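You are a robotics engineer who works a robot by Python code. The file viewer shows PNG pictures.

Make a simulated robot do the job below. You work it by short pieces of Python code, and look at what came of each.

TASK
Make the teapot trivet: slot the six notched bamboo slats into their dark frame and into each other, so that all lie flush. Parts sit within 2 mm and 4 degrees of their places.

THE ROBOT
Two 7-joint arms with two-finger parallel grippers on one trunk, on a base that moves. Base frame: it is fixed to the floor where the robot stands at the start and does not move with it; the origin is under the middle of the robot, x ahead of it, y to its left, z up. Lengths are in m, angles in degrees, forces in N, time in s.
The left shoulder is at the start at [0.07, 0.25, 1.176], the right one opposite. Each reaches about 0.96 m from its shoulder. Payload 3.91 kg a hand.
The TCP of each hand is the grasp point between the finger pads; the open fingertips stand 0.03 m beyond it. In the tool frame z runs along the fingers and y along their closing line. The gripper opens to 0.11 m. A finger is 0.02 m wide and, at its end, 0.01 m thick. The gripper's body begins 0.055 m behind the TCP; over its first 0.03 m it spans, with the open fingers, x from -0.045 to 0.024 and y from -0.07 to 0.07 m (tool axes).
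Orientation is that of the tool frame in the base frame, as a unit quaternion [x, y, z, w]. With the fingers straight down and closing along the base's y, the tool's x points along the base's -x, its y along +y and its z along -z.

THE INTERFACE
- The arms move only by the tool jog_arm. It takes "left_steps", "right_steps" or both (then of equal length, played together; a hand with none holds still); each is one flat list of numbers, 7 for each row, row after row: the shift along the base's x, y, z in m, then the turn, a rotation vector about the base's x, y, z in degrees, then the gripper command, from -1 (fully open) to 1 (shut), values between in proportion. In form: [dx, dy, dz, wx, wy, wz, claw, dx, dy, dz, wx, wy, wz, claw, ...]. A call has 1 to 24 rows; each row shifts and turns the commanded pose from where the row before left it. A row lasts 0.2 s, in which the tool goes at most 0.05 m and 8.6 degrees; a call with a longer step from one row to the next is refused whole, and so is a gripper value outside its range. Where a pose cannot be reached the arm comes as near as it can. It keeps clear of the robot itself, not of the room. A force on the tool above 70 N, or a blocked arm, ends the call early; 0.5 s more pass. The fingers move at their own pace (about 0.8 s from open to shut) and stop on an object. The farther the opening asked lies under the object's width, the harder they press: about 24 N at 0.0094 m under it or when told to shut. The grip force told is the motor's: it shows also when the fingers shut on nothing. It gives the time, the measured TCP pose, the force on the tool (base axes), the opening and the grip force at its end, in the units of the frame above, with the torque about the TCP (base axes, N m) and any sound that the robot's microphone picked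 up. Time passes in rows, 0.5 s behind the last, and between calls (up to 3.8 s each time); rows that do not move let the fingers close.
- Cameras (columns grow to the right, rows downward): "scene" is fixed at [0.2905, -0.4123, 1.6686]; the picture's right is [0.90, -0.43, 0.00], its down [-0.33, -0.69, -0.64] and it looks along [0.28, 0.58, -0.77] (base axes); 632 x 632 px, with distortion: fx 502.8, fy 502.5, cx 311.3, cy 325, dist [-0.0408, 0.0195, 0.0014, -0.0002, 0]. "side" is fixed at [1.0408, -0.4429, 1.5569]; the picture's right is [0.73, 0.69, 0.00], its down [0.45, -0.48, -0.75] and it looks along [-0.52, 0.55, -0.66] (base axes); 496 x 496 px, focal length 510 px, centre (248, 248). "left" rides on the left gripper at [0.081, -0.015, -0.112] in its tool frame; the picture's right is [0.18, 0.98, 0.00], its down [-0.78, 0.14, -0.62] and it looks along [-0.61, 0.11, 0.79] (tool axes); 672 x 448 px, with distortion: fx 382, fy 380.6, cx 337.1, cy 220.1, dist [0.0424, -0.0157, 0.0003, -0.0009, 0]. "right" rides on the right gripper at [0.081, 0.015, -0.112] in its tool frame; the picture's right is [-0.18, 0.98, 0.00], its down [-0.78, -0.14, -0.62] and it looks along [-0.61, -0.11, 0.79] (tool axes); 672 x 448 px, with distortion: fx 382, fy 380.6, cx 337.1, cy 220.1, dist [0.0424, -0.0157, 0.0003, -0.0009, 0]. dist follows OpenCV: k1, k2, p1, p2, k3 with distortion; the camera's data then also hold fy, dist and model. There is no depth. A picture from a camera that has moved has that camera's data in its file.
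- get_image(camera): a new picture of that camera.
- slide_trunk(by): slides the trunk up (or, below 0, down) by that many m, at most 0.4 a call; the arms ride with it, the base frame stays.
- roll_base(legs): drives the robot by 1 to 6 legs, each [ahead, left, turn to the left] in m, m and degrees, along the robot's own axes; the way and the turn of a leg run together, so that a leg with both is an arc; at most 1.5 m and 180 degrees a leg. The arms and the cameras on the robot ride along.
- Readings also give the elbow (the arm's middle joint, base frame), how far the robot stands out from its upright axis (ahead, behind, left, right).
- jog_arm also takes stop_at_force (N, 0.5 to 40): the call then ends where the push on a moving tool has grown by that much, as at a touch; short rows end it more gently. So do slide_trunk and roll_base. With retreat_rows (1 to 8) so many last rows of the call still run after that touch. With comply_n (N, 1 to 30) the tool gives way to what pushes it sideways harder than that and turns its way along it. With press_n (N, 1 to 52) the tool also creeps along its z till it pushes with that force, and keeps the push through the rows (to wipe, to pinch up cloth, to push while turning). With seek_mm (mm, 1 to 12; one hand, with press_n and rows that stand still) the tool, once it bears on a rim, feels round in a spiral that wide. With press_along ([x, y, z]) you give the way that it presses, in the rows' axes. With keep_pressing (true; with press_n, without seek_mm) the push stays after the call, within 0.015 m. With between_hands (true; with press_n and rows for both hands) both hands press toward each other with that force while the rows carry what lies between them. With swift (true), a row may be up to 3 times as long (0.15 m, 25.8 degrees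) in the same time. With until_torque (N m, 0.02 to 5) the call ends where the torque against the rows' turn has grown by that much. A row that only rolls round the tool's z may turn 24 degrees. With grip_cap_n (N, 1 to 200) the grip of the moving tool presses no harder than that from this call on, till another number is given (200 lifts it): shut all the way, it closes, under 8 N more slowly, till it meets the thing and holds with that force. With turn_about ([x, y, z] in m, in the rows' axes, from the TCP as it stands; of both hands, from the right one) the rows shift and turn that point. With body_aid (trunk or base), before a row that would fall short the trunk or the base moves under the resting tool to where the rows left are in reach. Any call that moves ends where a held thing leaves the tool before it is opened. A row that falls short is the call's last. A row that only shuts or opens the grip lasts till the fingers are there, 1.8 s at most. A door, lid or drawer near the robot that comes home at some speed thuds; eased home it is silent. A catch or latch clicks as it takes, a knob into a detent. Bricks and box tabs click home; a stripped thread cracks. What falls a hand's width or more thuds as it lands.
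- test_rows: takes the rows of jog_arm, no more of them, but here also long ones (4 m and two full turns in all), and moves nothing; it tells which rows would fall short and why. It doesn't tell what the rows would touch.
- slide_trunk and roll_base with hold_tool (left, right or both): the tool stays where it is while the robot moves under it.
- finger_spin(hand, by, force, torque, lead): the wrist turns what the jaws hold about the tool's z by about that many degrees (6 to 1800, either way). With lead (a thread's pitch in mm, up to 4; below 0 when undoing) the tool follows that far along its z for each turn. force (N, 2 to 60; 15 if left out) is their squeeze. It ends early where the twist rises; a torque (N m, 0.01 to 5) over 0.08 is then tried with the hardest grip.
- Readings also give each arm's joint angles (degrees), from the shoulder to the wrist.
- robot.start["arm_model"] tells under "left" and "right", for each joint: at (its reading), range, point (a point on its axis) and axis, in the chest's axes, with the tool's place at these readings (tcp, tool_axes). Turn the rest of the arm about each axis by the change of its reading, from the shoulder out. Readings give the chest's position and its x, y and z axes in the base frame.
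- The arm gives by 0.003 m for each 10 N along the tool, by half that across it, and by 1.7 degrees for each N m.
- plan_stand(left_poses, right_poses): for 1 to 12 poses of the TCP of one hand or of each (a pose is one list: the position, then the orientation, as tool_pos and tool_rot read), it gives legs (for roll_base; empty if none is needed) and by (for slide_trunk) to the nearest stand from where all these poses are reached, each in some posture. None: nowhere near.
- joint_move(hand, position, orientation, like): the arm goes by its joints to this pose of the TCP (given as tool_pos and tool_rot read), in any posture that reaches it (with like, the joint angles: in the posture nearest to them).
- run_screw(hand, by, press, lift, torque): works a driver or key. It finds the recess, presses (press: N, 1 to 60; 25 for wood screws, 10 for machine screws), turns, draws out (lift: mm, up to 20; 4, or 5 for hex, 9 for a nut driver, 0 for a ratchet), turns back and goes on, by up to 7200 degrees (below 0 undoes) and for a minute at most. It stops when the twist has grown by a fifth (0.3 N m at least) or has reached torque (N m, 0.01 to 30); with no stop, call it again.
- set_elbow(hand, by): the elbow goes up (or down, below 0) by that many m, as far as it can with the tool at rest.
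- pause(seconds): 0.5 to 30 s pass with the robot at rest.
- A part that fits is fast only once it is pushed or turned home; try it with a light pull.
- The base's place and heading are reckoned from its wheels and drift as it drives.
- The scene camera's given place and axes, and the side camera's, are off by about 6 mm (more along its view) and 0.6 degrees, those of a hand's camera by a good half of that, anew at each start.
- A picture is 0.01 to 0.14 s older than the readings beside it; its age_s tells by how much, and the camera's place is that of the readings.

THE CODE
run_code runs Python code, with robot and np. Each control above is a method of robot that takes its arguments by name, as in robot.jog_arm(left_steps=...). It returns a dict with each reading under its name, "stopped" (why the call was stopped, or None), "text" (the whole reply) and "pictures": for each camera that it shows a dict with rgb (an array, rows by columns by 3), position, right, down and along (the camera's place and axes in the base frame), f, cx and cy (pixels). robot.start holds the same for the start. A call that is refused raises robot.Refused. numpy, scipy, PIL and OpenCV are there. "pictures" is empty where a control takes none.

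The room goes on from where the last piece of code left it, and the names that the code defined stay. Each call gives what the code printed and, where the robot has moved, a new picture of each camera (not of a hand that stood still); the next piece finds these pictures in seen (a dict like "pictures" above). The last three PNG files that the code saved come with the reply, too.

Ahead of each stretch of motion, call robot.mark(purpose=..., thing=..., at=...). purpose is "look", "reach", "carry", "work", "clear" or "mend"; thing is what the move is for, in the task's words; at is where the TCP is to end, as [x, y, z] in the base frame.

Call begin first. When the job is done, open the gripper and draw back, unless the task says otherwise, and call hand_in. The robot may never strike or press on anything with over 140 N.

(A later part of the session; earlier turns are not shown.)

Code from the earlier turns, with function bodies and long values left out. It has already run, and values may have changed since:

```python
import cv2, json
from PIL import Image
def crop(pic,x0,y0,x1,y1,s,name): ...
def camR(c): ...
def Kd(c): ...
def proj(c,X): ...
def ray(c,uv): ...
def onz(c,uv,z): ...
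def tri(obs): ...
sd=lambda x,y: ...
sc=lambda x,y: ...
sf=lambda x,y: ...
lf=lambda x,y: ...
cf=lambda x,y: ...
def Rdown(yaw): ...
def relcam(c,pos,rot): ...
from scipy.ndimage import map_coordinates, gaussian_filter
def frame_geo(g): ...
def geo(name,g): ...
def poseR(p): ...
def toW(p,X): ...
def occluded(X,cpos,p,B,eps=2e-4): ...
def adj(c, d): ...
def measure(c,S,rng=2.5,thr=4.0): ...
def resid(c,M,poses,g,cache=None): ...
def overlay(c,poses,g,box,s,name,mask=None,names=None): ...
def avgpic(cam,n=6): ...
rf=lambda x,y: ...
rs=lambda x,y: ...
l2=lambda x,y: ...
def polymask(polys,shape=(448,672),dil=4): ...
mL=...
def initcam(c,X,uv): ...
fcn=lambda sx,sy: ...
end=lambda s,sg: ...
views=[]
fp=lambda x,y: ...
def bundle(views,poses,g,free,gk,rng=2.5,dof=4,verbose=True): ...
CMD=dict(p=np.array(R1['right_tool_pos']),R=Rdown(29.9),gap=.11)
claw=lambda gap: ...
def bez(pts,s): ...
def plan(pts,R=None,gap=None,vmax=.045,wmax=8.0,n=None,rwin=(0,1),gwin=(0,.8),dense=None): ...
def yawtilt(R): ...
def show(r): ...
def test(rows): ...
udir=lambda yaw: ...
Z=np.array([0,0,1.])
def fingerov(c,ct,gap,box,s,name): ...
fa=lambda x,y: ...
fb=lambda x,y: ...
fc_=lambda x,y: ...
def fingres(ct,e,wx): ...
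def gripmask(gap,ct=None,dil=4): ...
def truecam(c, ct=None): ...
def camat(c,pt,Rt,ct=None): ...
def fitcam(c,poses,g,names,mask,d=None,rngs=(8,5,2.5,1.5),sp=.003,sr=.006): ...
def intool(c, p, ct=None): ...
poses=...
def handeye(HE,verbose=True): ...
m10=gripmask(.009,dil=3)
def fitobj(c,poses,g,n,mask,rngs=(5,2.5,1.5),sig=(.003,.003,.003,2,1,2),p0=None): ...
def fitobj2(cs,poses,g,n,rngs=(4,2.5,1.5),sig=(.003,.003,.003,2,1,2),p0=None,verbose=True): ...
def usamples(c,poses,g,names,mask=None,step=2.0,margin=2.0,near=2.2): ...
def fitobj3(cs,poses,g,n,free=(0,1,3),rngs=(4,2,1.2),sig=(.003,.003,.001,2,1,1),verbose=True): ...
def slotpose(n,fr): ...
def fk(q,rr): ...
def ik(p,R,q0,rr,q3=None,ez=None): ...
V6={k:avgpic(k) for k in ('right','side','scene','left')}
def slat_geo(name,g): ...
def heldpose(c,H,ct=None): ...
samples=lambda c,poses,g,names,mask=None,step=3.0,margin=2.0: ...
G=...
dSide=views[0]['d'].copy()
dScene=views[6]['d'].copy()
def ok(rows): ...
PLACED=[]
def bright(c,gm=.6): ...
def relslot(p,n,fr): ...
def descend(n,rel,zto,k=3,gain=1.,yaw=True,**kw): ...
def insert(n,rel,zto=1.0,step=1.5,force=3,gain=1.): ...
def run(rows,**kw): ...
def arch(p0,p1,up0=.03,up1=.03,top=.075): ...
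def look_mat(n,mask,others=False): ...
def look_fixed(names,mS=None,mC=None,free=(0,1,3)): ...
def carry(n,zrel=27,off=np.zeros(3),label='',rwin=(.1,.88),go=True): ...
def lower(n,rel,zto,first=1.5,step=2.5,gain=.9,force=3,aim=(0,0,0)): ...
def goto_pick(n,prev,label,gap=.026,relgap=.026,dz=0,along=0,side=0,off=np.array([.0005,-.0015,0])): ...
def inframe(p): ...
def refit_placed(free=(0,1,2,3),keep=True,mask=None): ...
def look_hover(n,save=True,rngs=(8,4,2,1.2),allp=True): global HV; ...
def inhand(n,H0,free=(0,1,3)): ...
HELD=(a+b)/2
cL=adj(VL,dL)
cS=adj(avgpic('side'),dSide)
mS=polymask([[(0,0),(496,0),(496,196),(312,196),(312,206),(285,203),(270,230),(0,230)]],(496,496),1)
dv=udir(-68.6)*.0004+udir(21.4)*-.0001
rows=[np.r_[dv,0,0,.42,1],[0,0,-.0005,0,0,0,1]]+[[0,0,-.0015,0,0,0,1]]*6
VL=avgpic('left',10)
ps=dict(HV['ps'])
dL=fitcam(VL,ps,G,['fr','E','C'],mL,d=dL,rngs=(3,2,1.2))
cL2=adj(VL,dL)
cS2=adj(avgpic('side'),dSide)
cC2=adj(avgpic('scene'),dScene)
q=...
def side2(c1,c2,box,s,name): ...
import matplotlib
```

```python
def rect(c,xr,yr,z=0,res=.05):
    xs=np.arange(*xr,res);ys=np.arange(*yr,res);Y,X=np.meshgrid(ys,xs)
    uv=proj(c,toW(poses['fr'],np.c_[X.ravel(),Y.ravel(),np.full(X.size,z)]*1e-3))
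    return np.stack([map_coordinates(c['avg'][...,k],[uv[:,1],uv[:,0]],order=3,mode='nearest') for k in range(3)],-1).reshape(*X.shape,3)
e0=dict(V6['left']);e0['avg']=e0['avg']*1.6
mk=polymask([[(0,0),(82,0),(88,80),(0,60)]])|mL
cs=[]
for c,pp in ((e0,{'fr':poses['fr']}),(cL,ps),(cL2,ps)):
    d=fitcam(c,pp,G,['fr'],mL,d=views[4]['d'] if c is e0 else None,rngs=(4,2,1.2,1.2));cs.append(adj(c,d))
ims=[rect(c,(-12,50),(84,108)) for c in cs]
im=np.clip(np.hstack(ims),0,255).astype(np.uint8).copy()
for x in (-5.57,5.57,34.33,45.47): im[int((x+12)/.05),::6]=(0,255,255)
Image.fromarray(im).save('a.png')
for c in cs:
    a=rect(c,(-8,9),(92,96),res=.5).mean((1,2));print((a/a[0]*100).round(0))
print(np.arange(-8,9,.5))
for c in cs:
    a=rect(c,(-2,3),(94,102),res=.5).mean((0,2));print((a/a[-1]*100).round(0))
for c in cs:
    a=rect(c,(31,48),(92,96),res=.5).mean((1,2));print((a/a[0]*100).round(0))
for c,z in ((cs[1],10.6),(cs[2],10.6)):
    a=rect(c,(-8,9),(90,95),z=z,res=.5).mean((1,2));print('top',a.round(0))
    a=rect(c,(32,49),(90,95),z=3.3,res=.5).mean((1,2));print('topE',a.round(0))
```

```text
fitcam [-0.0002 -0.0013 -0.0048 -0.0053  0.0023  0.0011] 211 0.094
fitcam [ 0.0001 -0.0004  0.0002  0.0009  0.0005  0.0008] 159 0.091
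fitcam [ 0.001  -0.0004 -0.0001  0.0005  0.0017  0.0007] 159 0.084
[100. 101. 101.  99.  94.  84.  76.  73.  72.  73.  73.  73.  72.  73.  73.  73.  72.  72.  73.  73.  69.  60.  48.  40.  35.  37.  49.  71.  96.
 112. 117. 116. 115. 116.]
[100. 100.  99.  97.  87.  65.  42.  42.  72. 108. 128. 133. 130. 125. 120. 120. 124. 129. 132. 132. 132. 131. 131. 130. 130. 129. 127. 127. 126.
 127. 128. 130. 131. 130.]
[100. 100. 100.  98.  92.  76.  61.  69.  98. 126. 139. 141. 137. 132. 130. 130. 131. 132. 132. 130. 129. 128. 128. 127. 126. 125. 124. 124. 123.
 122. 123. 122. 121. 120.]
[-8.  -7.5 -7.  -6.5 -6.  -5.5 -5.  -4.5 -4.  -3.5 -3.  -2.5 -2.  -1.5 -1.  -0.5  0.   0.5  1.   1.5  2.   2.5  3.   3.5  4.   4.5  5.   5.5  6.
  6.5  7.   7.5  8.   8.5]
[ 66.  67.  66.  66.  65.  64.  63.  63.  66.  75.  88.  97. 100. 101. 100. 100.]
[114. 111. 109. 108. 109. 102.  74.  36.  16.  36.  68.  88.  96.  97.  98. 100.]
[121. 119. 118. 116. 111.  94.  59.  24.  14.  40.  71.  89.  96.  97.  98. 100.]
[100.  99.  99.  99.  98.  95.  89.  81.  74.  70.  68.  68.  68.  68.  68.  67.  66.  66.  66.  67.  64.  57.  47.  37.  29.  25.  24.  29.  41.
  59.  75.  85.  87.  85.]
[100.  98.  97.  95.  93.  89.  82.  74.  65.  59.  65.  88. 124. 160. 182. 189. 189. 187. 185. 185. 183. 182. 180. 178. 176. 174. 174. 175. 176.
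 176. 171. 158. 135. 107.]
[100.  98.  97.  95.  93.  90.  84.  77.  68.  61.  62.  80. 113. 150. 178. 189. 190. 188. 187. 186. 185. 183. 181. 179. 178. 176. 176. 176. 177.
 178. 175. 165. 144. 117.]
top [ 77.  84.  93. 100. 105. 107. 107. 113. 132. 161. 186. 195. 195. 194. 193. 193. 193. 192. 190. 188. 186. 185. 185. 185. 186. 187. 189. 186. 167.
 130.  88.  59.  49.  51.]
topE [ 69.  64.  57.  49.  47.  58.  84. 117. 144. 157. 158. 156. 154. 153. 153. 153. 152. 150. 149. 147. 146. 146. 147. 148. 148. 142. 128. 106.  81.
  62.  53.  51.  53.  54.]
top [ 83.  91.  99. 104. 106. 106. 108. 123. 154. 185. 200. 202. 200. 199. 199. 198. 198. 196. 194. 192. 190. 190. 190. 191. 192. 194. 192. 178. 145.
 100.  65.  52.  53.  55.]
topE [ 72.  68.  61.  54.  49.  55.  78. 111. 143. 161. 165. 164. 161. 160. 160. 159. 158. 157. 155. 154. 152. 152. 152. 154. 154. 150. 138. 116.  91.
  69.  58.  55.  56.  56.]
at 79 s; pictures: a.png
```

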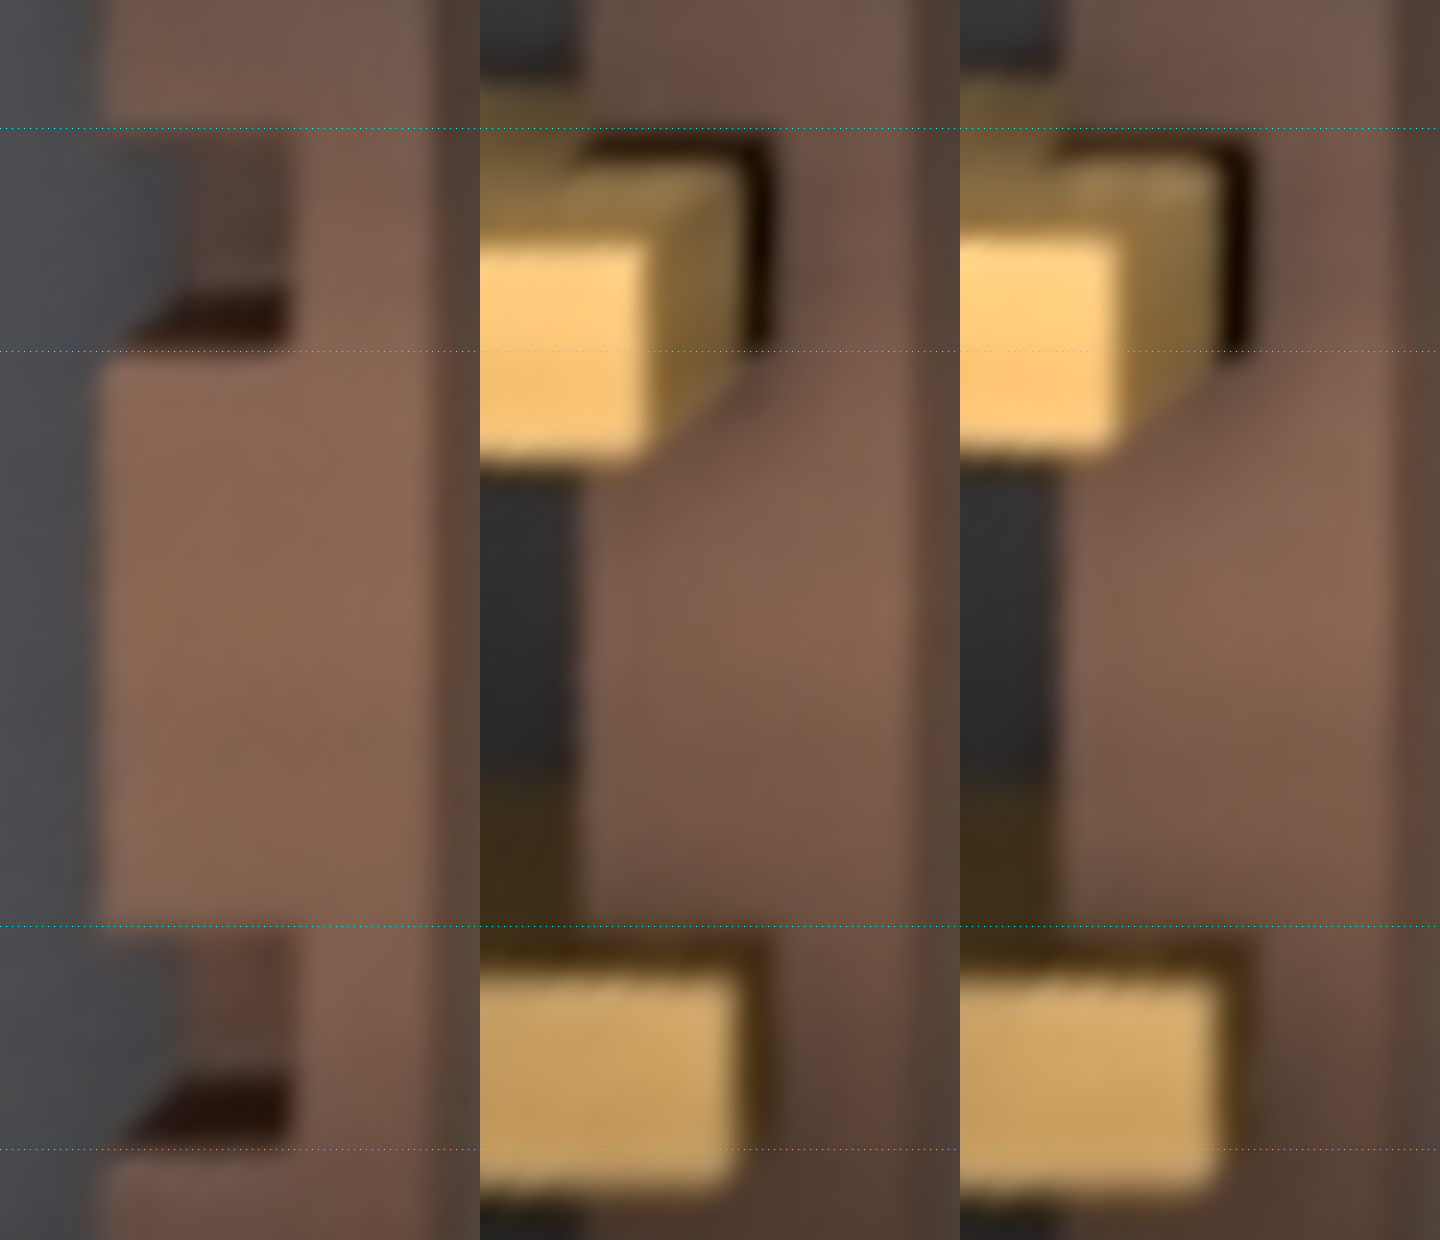

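```python
dv=udir(-68.6)*.0002+udir(21.4)*-.0007
r=run([np.r_[dv*.6,0,0,.07,1],np.r_[dv*.4,0,0,.05,1]],stop_at_force=5)
def leftcheck(z=10.6):
    V=avgpic('left',8);V['avg']=V['avg']*1.6
    d=fitcam(V,ps,G,['fr'],mL,d=dL,rngs=(5,3,2,1.2));c=adj(V,d)
    print(np.arange(-8,9,.5));print('top',rect(c,(-8,9),(90,95),z=z,res=.5).mean((1,2)).round(0));print('topE',rect(c,(32,49),(90,95),z=3.3,res=.5).mean((1,2)).round(0))
    im=np.clip(np.hstack([rect(q,(-12,50),(84,108),res=.08) for q in (cs[0],cs[2],c)]),0,255).astype(np.uint8).copy()
    for x in (-5.57,5.57,34.33,45.47): im[int((x+12)/.08),::6]=(0,255,255)
    Image.fromarray(im).save('b.png')
leftcheck()
rel=look_hover('A',allp=False,save=False)
```

```text
stop None | t 79.7 | pos [0.4737, 0.3356, 0.8941] cmd [0.4745 0.3364 0.894 ] | ypr [-68.4   -0.19  -0.13] | F [2.4, -2.3, 0.7] T [0.01, -0.02, -0.13] | gap 0.0097 24.0 | elbow [0.6089, -0.0093, 1.1156] | q [80.3, 25.6, -93.0, 110.3, -100.8, 86.4, 3.5] | chest [0.0346, 0.1274, 1.1769] {}
fitcam [ 0.0012 -0.0014 -0.0056 -0.0041  0.0061 -0.0018] 159 0.08
[-8.  -7.5 -7.  -6.5 -6.  -5.5 -5.  -4.5 -4.  -3.5 -3.  -2.5 -2.  -1.5 -1.  -0.5  0.   0.5  1.   1.5  2.   2.5  3.   3.5  4.   4.5  5.   5.5  6.
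  6.5  7.   7.5  8.   8.5]
top [ 82.  90.  97. 102. 104. 105. 108. 125. 156. 185. 197. 197. 195. 194. 194. 194. 193. 191. 189. 187. 185. 185. 185. 186. 187. 189. 187. 169. 133.
  89.  59.  48.  51.  53.]
topE [ 70.  66.  60.  52.  46.  51.  72. 105. 137. 155. 159. 158. 156. 155. 154. 153. 153. 152. 151. 149. 148. 148. 149. 150. 150. 147. 135. 114.  88.
  66.  55.  52.  53.  54.]
fitcam [ 0.0005  0.0003 -0.0011 -0.0049  0.0036  0.0009] 1403 0.134
fitcam [ 0.0005  0.0003 -0.0011 -0.0051  0.0038  0.0009] 520 0.105
fit A [  0.4745   0.3332   0.879  -68.2522   0.1491  -0.2404] [(202, 0.122)]
rel (kept in-hand pose) [ 0.22  0.09  8.83  0.41  0.15 -0.24] 
rel (refit) [ 0.59  0.04  8.83  0.38  0.15 -0.24]
at 80 s; pictures: scene, side, b.png
```

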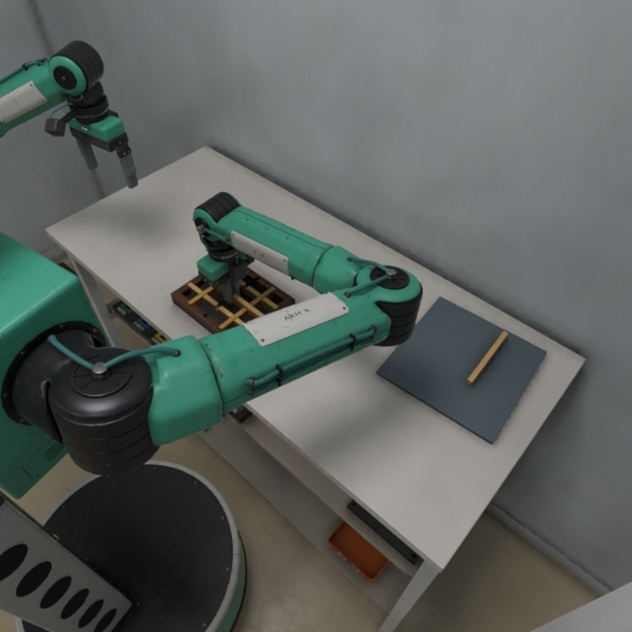

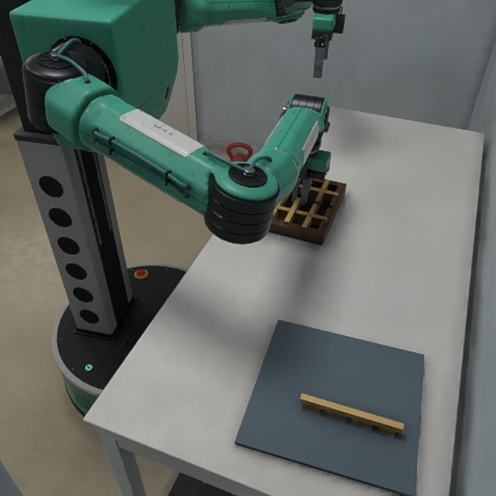

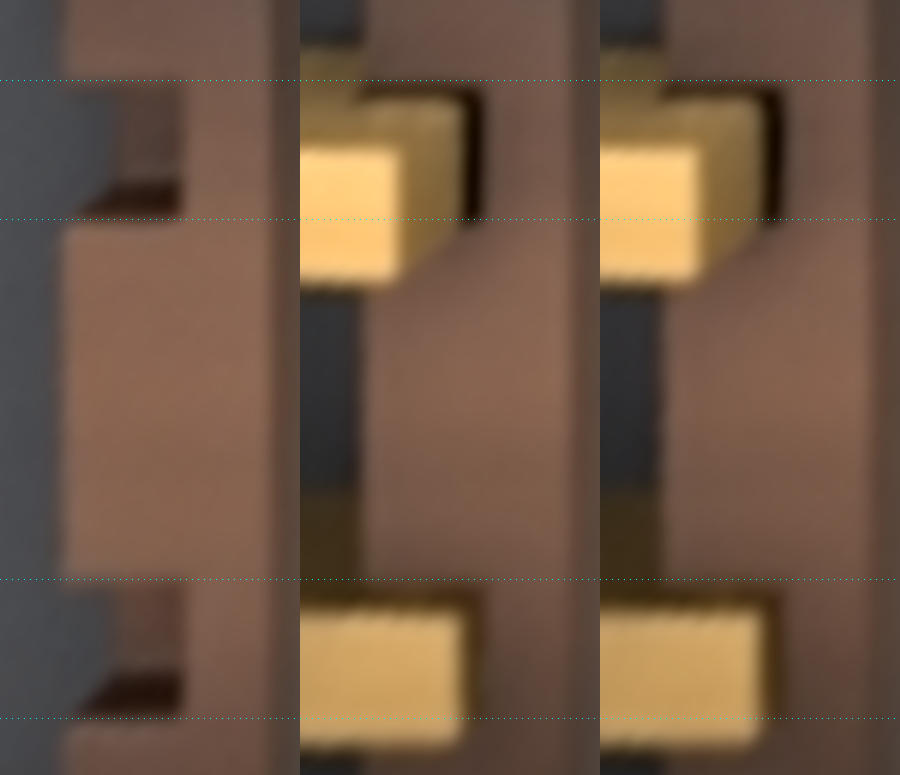

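```python
dv=udir(-68.6)*.0009+udir(21.4)*.0005
r=run([np.r_[dv*.6,0,0,-.15,1],np.r_[dv*.4,0,0,-.1,1]]+[[0,0,0,0,0,0,1]]*2)
def fuv(F): return np.array([np.dot(F,udir(21.4)),np.dot(F,udir(111.4)),F[2]]).round(2)
print(fuv(r.get('right_mean force',r['right_force'])))
leftcheck()
rel=look_hover('A',allp=False,save=False);refit_placed(free=(0,1,3))
```

```text
stop None | t 80.5 | pos [0.475, 0.3348, 0.8955] cmd [0.4753 0.3358 0.894 ] | ypr [-68.4   -0.41  -0.  ] | F [-2.2, 0.4, -0.7] T [0.01, 0.05, -0.14] | gap 0.0097 24.2 | elbow [0.6089, -0.0093, 1.1156] | q [80.4, 25.8, -92.8, 110.2, -100.4, 86.4, 3.3] | chest [0.0341, 0.1277, 1.1769] {'left_mean force': [0.29, 0.26, 0.35], 'right_mean force': [-1.15, 0.29, -0.99]}
EXTRA {'left_mean force': [0.29, 0.26, 0.35], 'right_mean force': [-1.15, 0.29, -0.99]}
[-0.96  0.69 -0.99]
fitcam [-0.0006 -0.0021 -0.0042 -0.0019  0.0046 -0.0005] 158 0.104
[-8.  -7.5 -7.  -6.5 -6.  -5.5 -5.  -4.5 -4.  -3.5 -3.  -2.5 -2.  -1.5 -1.  -0.5  0.   0.5  1.   1.5  2.   2.5  3.   3.5  4.   4.5  5.   5.5  6.
  6.5  7.   7.5  8.   8.5]
top [ 68.  74.  85.  94. 101. 104. 105. 106. 116. 141. 172. 193. 199. 198. 197. 196. 196. 196. 195. 193. 191. 189. 188. 188. 188. 189. 191. 191. 185.
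 164. 126.  86.  59.  51.]
topE [ 69.  63.  55.  48.  47.  62.  92. 127. 152. 162. 162. 160. 158. 158. 157. 156. 155. 154. 153. 151. 150. 150. 151. 152. 151. 144. 129. 105.  80.
  62.  54.  53.  54.  55.]
fitcam [ 0.0023  0.0001 -0.0004 -0.0035  0.0008  0.0006] 1384 0.123
fitcam [ 0.0024  0.     -0.0003 -0.003   0.0014  0.0007] 507 0.096
fit A [  0.475    0.333    0.88   -68.4441  -0.1096  -0.1953] [(221, 0.151)]
rel (kept in-hand pose) [ 0.58  0.56  9.83  0.32 -0.11 -0.2 ] 
rel (refit) [ 0.95  0.49  9.83  0.19 -0.11 -0.2 ]
B [-39.53  -0.02   3.2   -0.23   0.     0.  ]
E [40.17  0.33  3.2  -0.2   0.    0.  ]
F [ -0.01 -49.39   3.2    0.23   0.     0.  ]
C [ 0.16 50.16  3.2   0.09  0.    0.  ]
at 81 s; pictures: scene, side, b.png
```

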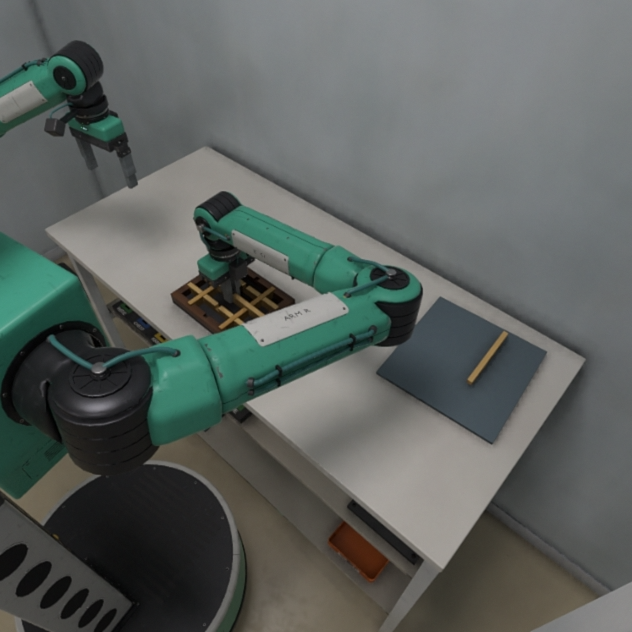

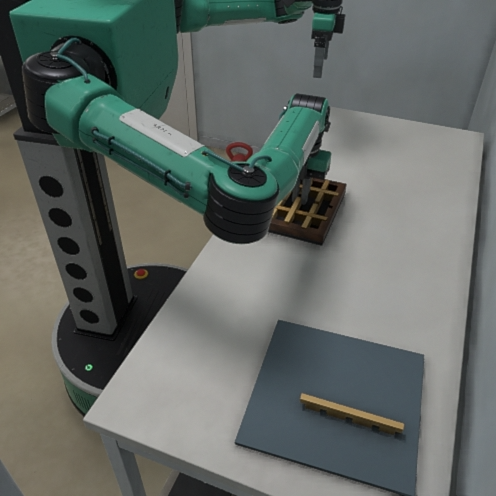

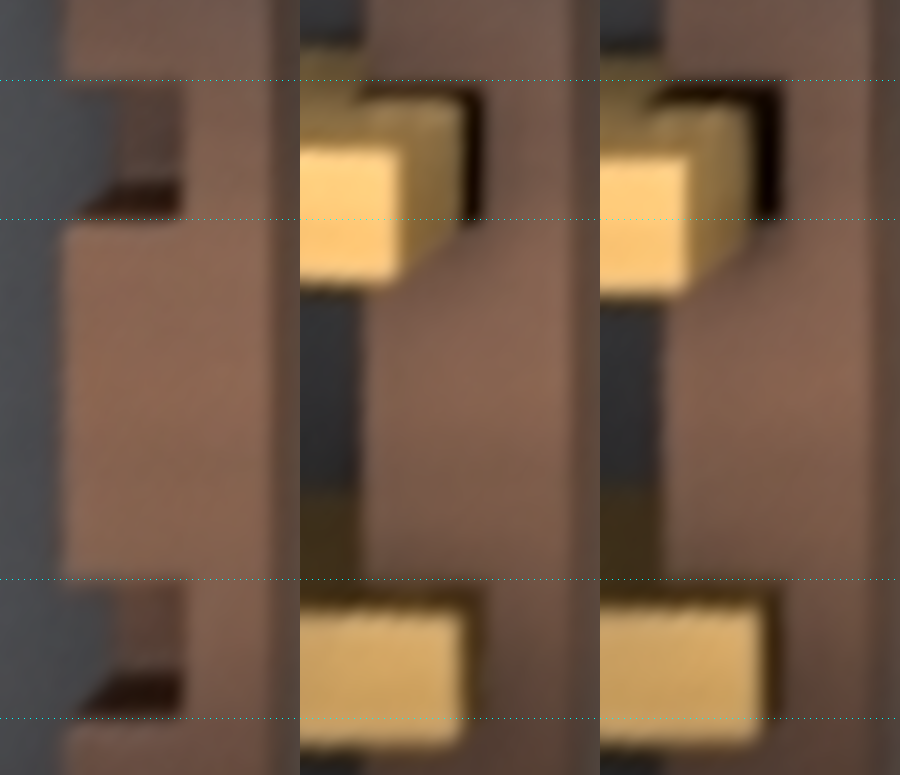

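```python
cS3=adj(avgpic('side'),dSide);cC3=adj(avgpic('scene'),dScene)
V=avgpic('left',8);V['avg']=V['avg']*1.6;cL3=adj(V,fitcam(V,ps,G,['fr'],mL,d=dL,rngs=(5,3,2,1.2)))
def center(c,x0,yr,z):
    xs=np.arange(x0-9,x0+9,.1);a=rect(c,(x0-9,x0+9),yr,z=z,res=.1)[...,0].mean(1)[:len(xs)];g=np.gradient(gaussian_filter(a,3))
    i=np.argmax(g[:80]);j=100+np.argmin(g[100:]);return round((xs[i]+xs[j])/2,2),round(xs[j]-xs[i],1)
def coef(c,y,z):
    q=poseR(poses['fr']).T@(c['position']-poses['fr'][:3])*1e3;d=np.array([0,y,z])-q;return (d[:2]/-d[2]).round(2)
for nm,c,ys in (('side',cS3,(-85,-70,-30,-20)),('side1',cS,(-85,-70,-30,-20)),('side2',cS2,(-85,-70,-30,-20)),('scene',cC3,(-60,-35,-25)),('scene2',cC2,(-60,-35,-25)),('left',cL3,(35,65,85)),('left1',cs[1],(35,65,85)),('left2',cs[2],(35,65,85)),('right',HV['cc'],(25,35,58))):
    for y in ys: print(nm,y,'A',center(c,0,(y-3,y+3),10),coef(c,y,10),'E',center(c,40,(y-3,y+3),3.3),'B',center(c,-40,(y-3,y+3),3.3))
Image.fromarray(np.clip(np.vstack([rect(c,(-55,55),(-110,110),z=10,res=.2)*k for c,k in ((cS3,1.4),(cC3,1.4))]),0,255).astype(np.uint8)).save('a.png')
crop(np.clip(HV['cc']['avg'],0,255).astype(np.uint8),280,0,380,90,10,'b.png')
```

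```text
fitcam [-0.0006 -0.0023 -0.0042 -0.0015  0.0045 -0.0004] 157 0.102
side -85 A (np.float64(0.55), np.float64(11.1)) [-0.36  1.25] E (np.float64(39.4), np.float64(11.0)) B (np.float64(-38.7), np.float64(9.8))
side -70 A (np.float64(0.3), np.float64(11.4)) [-0.36  1.28] E (np.float64(39.6), np.float64(10.8)) B (np.float64(-38.0), np.float64(6.2))
side -30 A (np.float64(-0.4), np.float64(10.8)) [-0.36  1.33] E (np.float64(39.5), np.float64(10.4)) B (np.float64(-41.3), np.float64(13.8))
side -20 A (np.float64(-0.5), np.float64(10.4)) [-0.36  1.35] E (np.float64(39.25), np.float64(10.1)) B (np.float64(-41.05), np.float64(14.9))
side1 -85 A (np.float64(-1.2), np.float64(11.4)) [-0.36  1.25] E (np.float64(39.35), np.float64(10.9)) B (np.float64(-37.2), np.float64(7.8))
side1 -70 A (np.float64(-1.35), np.float64(10.9)) [-0.36  1.28] E (np.float64(39.55), np.float64(10.9)) B (np.float64(-37.95), np.float64(6.3))
side1 -30 A (np.float64(-1.4), np.float64(11.0)) [-0.36  1.33] E (np.float64(39.45), np.float64(10.5)) B (np.float64(-41.05), np.float64(13.3))
side1 -20 A (np.float64(-1.25), np.float64(10.9)) [-0.36  1.35] E (np.float64(39.35), np.float64(10.3)) B (np.float64(-40.9), np.float64(15.0))
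side2 -85 A (np.float64(0.7), np.float64(11.2)) [-0.36  1.25] E (np.float64(39.3), np.float64(11.0)) B (np.float64(-37.0), np.float64(8.6))
side2 -70 A (np.float64(0.35), np.float64(11.5)) [-0.36  1.28] E (np.float64(39.55), np.float64(10.7)) B (np.float64(-37.9), np.float64(6.4))
side2 -30 A (np.float64(-0.25), np.float64(10.7)) [-0.36  1.33] E (np.float64(39.45), np.float64(10.5)) B (np.float64(-40.85), np.float64(12.5))
side2 -20 A (np.float64(-0.45), np.float64(10.5)) [-0.36  1.35] E (np.float64(39.35), np.float64(10.3)) B (np.float64(-40.7), np.float64(15.4))
scene -60 A (np.float64(0.65), np.float64(10.9)) [0.55 0.72] E (np.float64(40.25), np.float64(10.9)) B (np.float64(-39.35), np.float64(11.3))
scene -35 A (np.float64(1.1), np.float64(11.0)) [0.55 0.75] E (np.float64(40.35), np.float64(11.3)) B (np.float64(-39.3), np.float64(11.2))
scene -25 A (np.float64(1.4), np.float64(11.2)) [0.55 0.76] E (np.float64(40.25), np.float64(11.3)) B (np.float64(-39.2), np.float64(10.8))
scene2 -60 A (np.float64(-0.3), np.float64(10.8)) [0.55 0.72] E (np.float64(40.25), np.float64(11.1)) B (np.float64(-39.35), np.float64(11.3))
scene2 -35 A (np.float64(-0.0), np.float64(11.0)) [0.55 0.75] E (np.float64(40.3), np.float64(11.2)) B (np.float64(-39.35), np.float64(11.3))
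scene2 -25 A (np.float64(0.35), np.float64(10.7)) [0.55 0.76] E (np.float64(40.25), np.float64(11.3)) B (np.float64(-39.25), np.float64(10.7))
left 35 A (np.float64(1.7), np.float64(10.4)) [ 0.39 -0.67] E (np.float64(40.25), np.float64(10.5)) B (np.float64(-42.6), np.float64(7.2))
left 65 A (np.float64(1.9), np.float64(10.4)) [ 0.39 -0.58] E (np.float64(40.3), np.float64(10.4)) B (np.float64(-44.0), np.float64(10.0))
left 85 A (np.float64(2.05), np.float64(10.3)) [ 0.39 -0.52] E (np.float64(40.4), np.float64(10.4)) B (np.float64(-36.1), np.float64(10.0))
left1 35 A (np.float64(1.6), np.float64(10.0)) [ 0.38 -0.67] E (np.float64(40.35), np.float64(10.5)) B (np.float64(-36.1), np.float64(10.0))
left1 65 A (np.float64(1.5), np.float64(10.4)) [ 0.38 -0.58] E (np.float64(40.4), np.float64(10.4)) B (np.float64(-40.5), np.float64(17.0))
left1 85 A (np.float64(1.65), np.float64(10.3)) [ 0.38 -0.52] E (np.float64(40.45), np.float64(10.3)) B (np.float64(-39.5), np.float64(16.8))
left2 35 A (np.float64(1.6), np.float64(9.2)) [ 0.38 -0.67] E (np.float64(40.45), np.float64(10.5)) B (np.float64(-36.1), np.float64(10.0))
left2 65 A (np.float64(1.15), np.float64(10.3)) [ 0.38 -0.58] E (np.float64(40.6), np.float64(10.4)) B (np.float64(-44.0), np.float64(10.0))
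left2 85 A (np.float64(1.25), np.float64(10.3)) [ 0.38 -0.52] E (np.float64(40.6), np.float64(10.4)) B (np.float64(-39.6), np.float64(17.0))
right 25 A (np.float64(1.0), np.float64(11.2)) [-0.11 -0.45] E (np.float64(40.25), np.float64(10.1)) B (np.float64(-39.4), np.float64(10.0))
right 35 A (np.float64(0.35), np.float64(10.1)) [-0.11 -0.37] E (np.float64(40.25), np.float64(10.1)) B (np.float64(-39.3), np.float64(10.0))
right 58 A (np.float64(0.35), np.float64(10.1)) [-0.11 -0.18] E (np.float64(39.95), np.float64(9.1)) B (np.float64(-39.2), np.float64(10.0))
at 81 s; pictures: a.png, b.png
```

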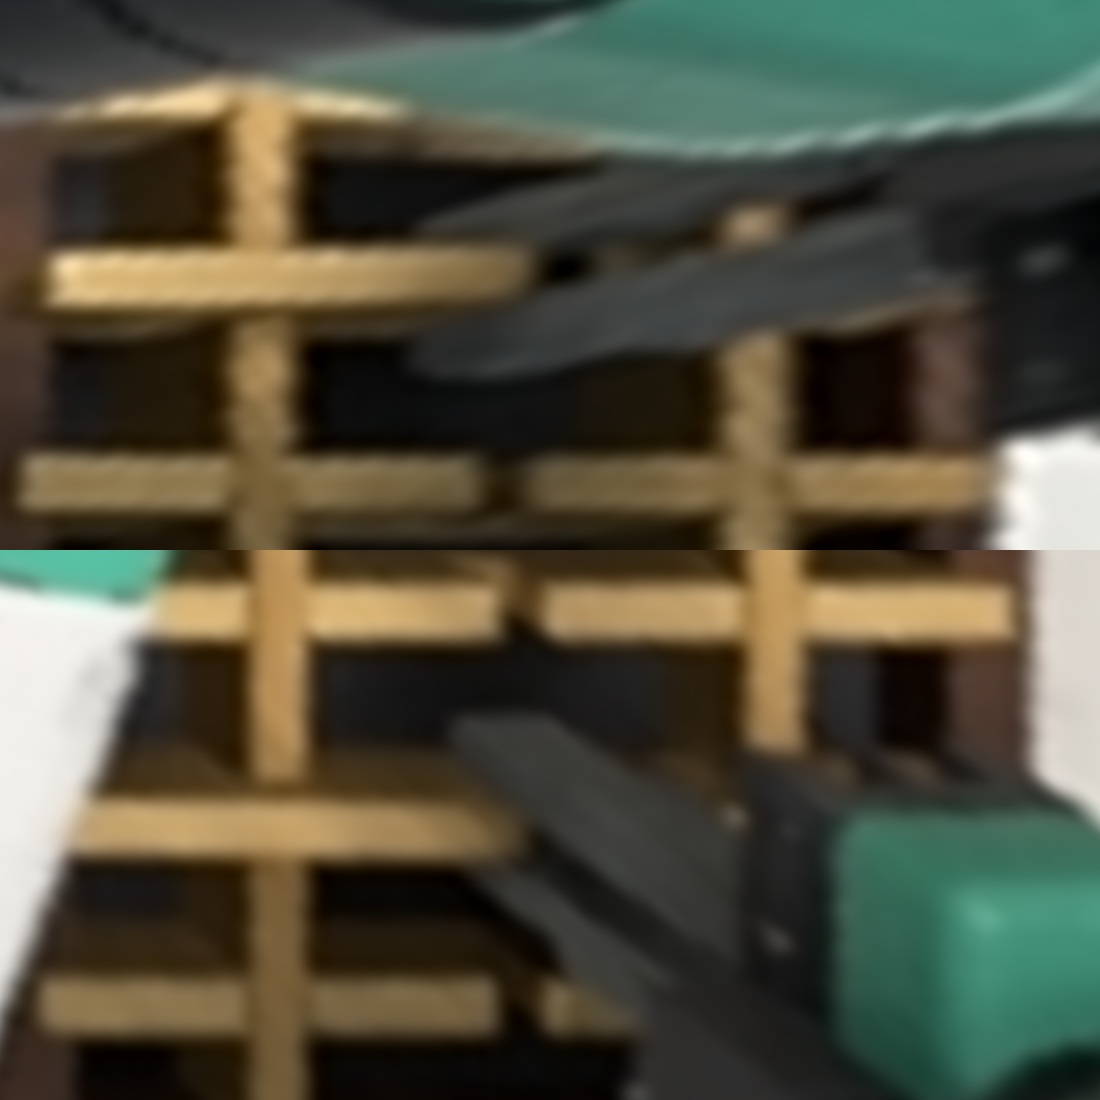

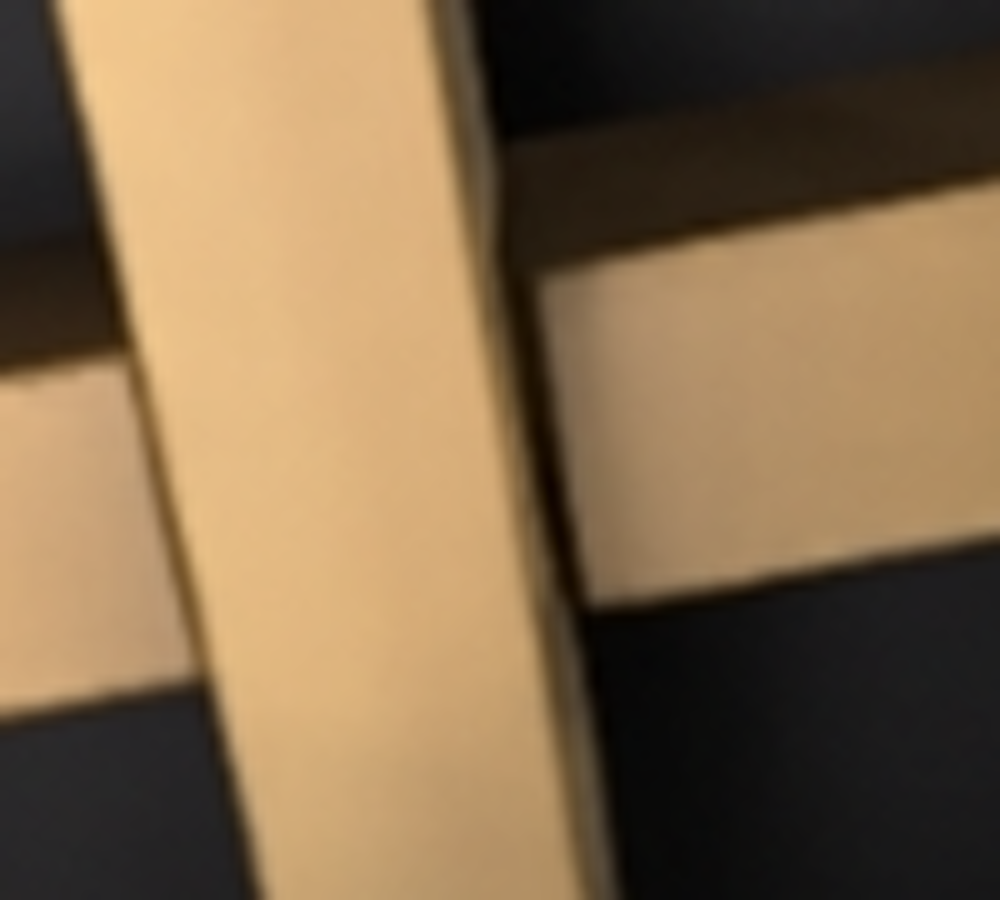

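```python
U=udir(21.4);Vv=udir(111.4)
rows=[np.r_[U*-.0003+Vv*.0001,U*-.75,1],np.r_[U*-.00015-Z*.0007,U*-.75,1]]+[[0,0,-.0013,0,0,0,1]]*8
r=run(rows,stop_at_force=10);print(fuv(r['right_force']))
HELD=np.array([HELD[0]+.00037-.00107,HELD[1]+.00015,HELD[2]+.00165,HELD[3]-.2,HELD[4],1.7])
rel=look_hover('A',allp=False)
leftcheck(3.3)
cS3=adj(avgpic('side'),dSide);cC3=adj(avgpic('scene'),dScene)
for nm,c,ys in (('side',cS3,(-85,-70,-30)),('scene',cC3,(-60,-35,-25))):
    for y in ys: print(nm,y,'A',center(c,0,(y-3,y+3),3.3)[0],'E',center(c,40,(y-3,y+3),3.3)[0])
```

```text
stop None | t 82.7 | pos [0.474, 0.3343, 0.887] cmd [0.4748 0.3357 0.8829] | ypr [-68.4   -0.24  -1.69] | F [-1.2, -1.9, 9.9] T [-0.1, -0.01, -0.11] | gap 0.0097 24.3 | elbow [0.608, -0.0072, 1.1127] | q [80.1, 24.9, -93.7, 109.2, -100.9, 87.1, 3.2] | chest [0.0336, 0.1285, 1.1772] {}
[-1.81 -1.33  9.9 ]
fitcam [ 0.0008  0.0003  0.0004 -0.0028  0.0033  0.001 ] 1398 0.162
fitcam [ 0.001  -0.      0.0003 -0.0033  0.004   0.0018] 515 0.115
fit A [  0.4748   0.3336   0.8736 -68.6024  -0.0627   0.0173] [(180, 0.212)]
rel (kept in-hand pose) [ 0.21  0.57  3.49  0.25 -0.06  0.02] 
rel (refit) [ 0.26  0.47  3.49  0.03 -0.06  0.02]
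fitcam [ 0.0006 -0.0017 -0.0052 -0.0031  0.0054 -0.0012] 156 0.085
[-8.  -7.5 -7.  -6.5 -6.  -5.5 -5.  -4.5 -4.  -3.5 -3.  -2.5 -2.  -1.5 -1.  -0.5  0.   0.5  1.   1.5  2.   2.5  3.   3.5  4.   4.5  5.   5.5  6.
  6.5  7.   7.5  8.   8.5]
top [ 84.  82.  78.  72.  69.  82. 115. 160. 194. 206. 205. 203. 202. 202. 201. 200. 198. 195. 193. 192. 192. 191. 192. 193. 193. 187. 167. 135. 105.
  88.  86.  89.  92.  93.]
topE [ 73.  68.  61.  53.  49.  57.  82. 116. 146. 163. 166. 164. 162. 161. 161. 160. 159. 158. 156. 155. 154. 154. 155. 156. 156. 151. 136. 112.  86.
  65.  55.  53.  55.  56.]
side -85 A 0.25 E 39.4
side -70 A 0.1 E 39.6
side -30 A -0.15 E 39.35
scene -60 A 0.75 E 40.25
scene -35 A 0.85 E 40.3
scene -25 A 0.95 E 40.25
at 83 s; pictures: scene, right, side, a.png, b.png
```

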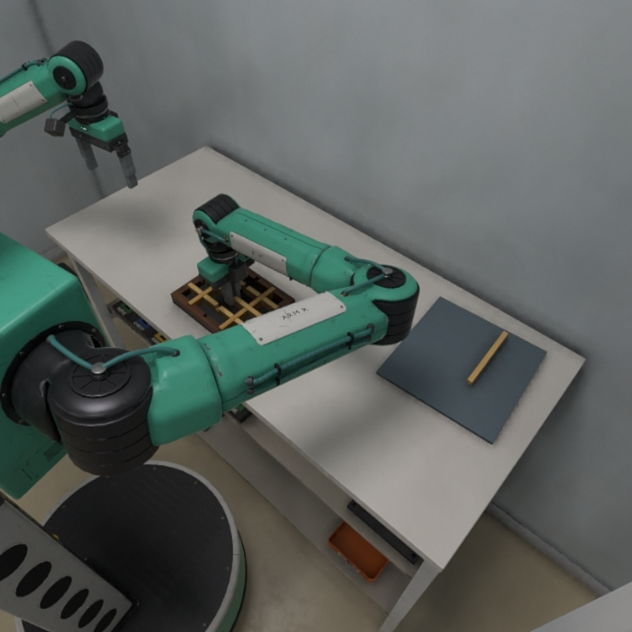

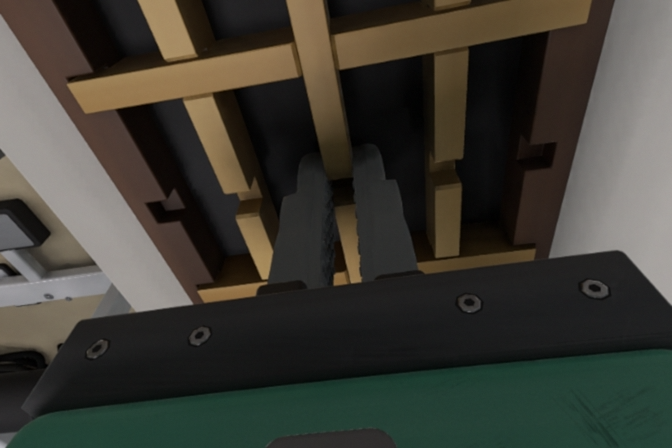

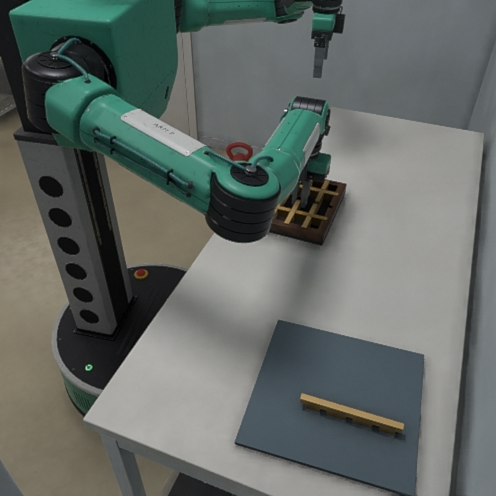

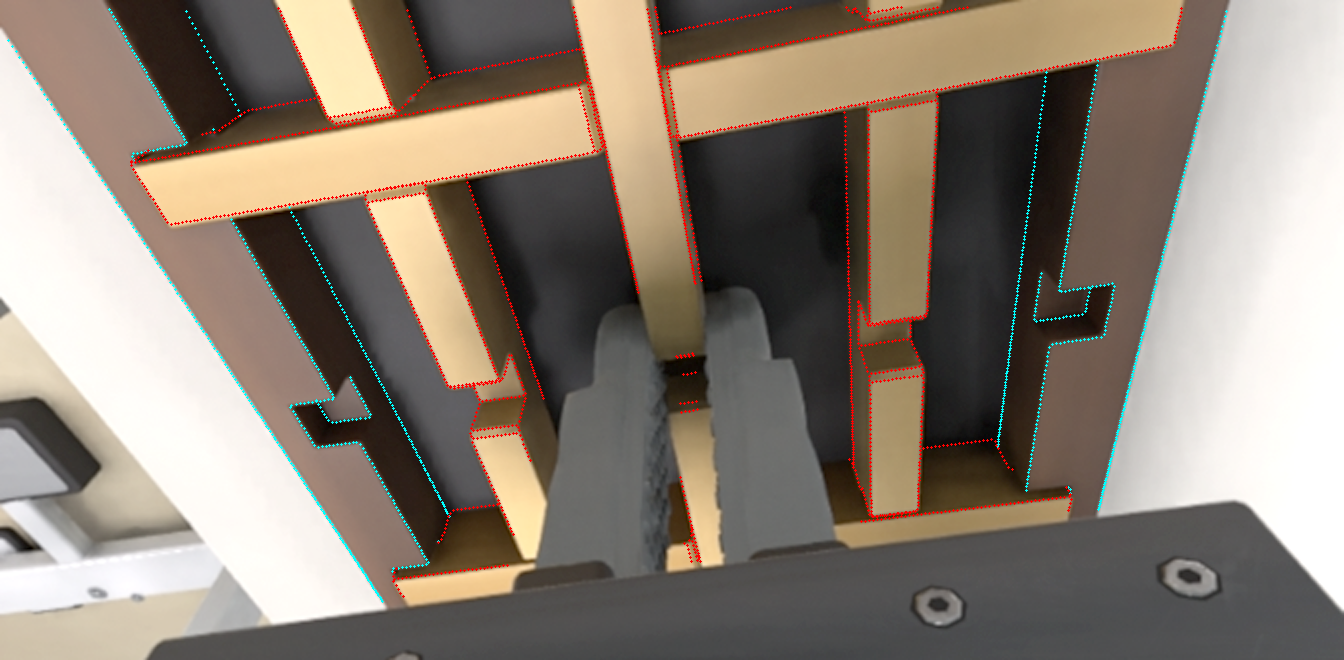

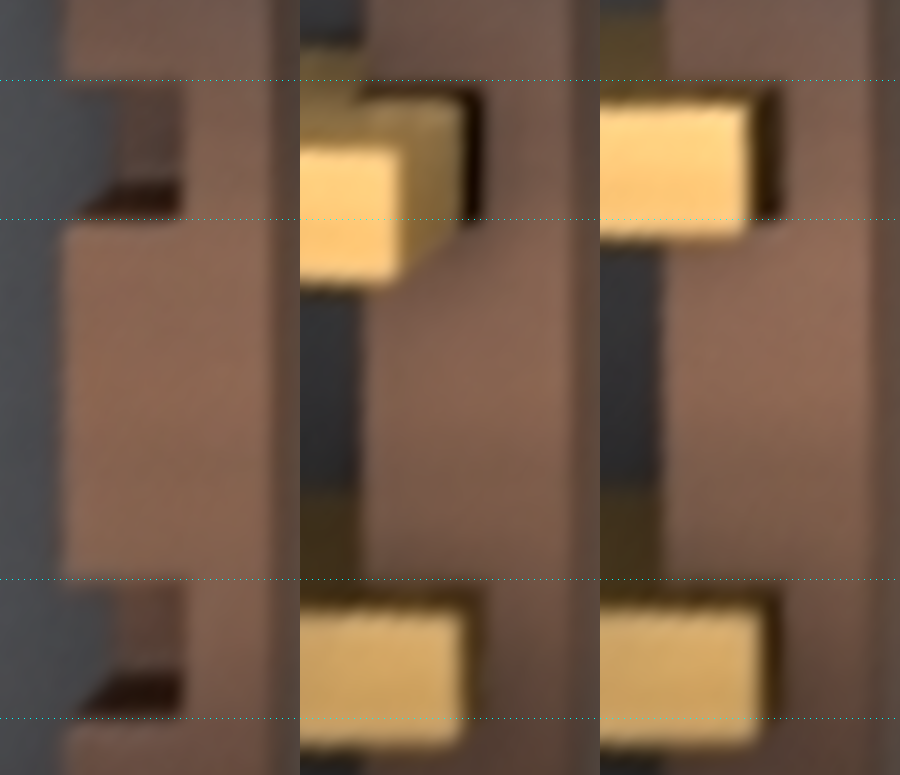

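```python
poses['A']=HV['ps']['A'].copy();poses['A'][4:]=0;poses['A'][2]=poses['fr'][2]+.0032;PLACED.append('A')
p=poses['D'];gp=p[:3]+Z*.0145+np.array([.0010,-.0012,0])+udir(p[3])*-.0205
p_now=CMD['p'].copy();CMD['p']=p_now+Z*.0035
rows=plan(None,Rdown(p[3]),.024,dense=arch(CMD['p'],gp,.03,.03,.07),rwin=(.06,.85));rows[:,6]=claw(.024);rows=np.r_[rows,[[0,0,0,0,0,0,claw(.024)]]]
CMD['p']=p_now;first=[[0,0,.0035,0,0,0,claw(.024)],[0,0,0,0,0,0,claw(.024)]]
if ok(np.r_[first,rows]):
    robot.mark(purpose='clear',thing='middle long slat',at=list(map(float,p_now+Z*.0035)))
    r=run(first)
    if r['right_finger_gap']>.018:
        robot.mark(purpose='reach',thing='last short slat with three bottom notches',at=list(map(float,gp)))
        r=run(rows)
m24=gripmask(.024)
H,cc=look_mat('D',m24)
psf=look_fixed(['fr','B','E','F','C','A'],free=(0,1,2,3,5))
```

```text
every row is in reach
stop None | t 83.4 | pos [0.476, 0.3351, 0.8879] cmd [0.4748 0.3357 0.8864] | ypr [-68.24  -0.4   -1.66] | F [0.1, -0.1, -0.1] T [0.01, 0.02, -0.01] | gap 0.0244 0.0 | elbow [0.6121, -0.0016, 1.1128] | q [80.0, 24.8, -93.7, 109.3, -100.9, 87.2, 3.3] | chest [0.0346, 0.1288, 1.1765] {}
stop None | t 87.8 | pos [0.8887, -0.0297, 0.8873] cmd [ 0.8891 -0.0298  0.8854] | ypr [-156.35   -0.27   -0.18] | F [-0.3, 0.2, -1.6] T [0.02, 0.0, 0.0] | gap 0.0244 0.0 | elbow [0.574, -0.2254, 1.133] | q [78.2, 57.7, -85.5, 63.4, -93.0, 82.2, 11.7] | chest [0.0352, 0.1269, 1.1773] {}
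fitcam [0.0021 0.0002 0.0025 0.0051 0.0085 0.0024] 185 0.091
in tool [ 0.0219 -0.0004 -0.0197 -0.065   0.6482  0.5028]
fit fr [ 0.4743  0.3337  0.8702 21.3763  0.      0.    ] [(153, 0.111), (235, 0.065)]
fit B [  0.437    0.3191   0.8748 111.4558   0.      -0.3192] [(24, 0.23), (61, 0.197)]
B rel [-0.01  0.06  4.62  0.08  0.   -0.32]
fit E [  0.5111   0.3484   0.8745 -68.6269   0.       0.144 ] [(20, 0.166), (57, 0.179)]
E rel [-0.34 -0.37  4.36 -0.    0.    0.14]
fit F [   0.4925    0.2869    0.8738 -158.6655    0.        0.0394] [(58, 0.214), (51, 0.204)]
F rel [ 0.09  0.23  3.66 -0.04  0.    0.04]
fit C [   0.4559    0.3809    0.8726 -158.678     0.       -0.0115] [(32, 0.107), (48, 0.203)]
C rel [-0.11 -0.71  2.42 -0.05  0.   -0.01]
fit A [  0.4743   0.3334   0.8745 -68.4315   0.       0.0797] [(28, 0.196), (60, 0.164)]
A rel [ 0.23 -0.09  4.32  0.19  0.    0.08]
at 88 s; pictures: scene, right, side, a.png, b.png, c.png
```

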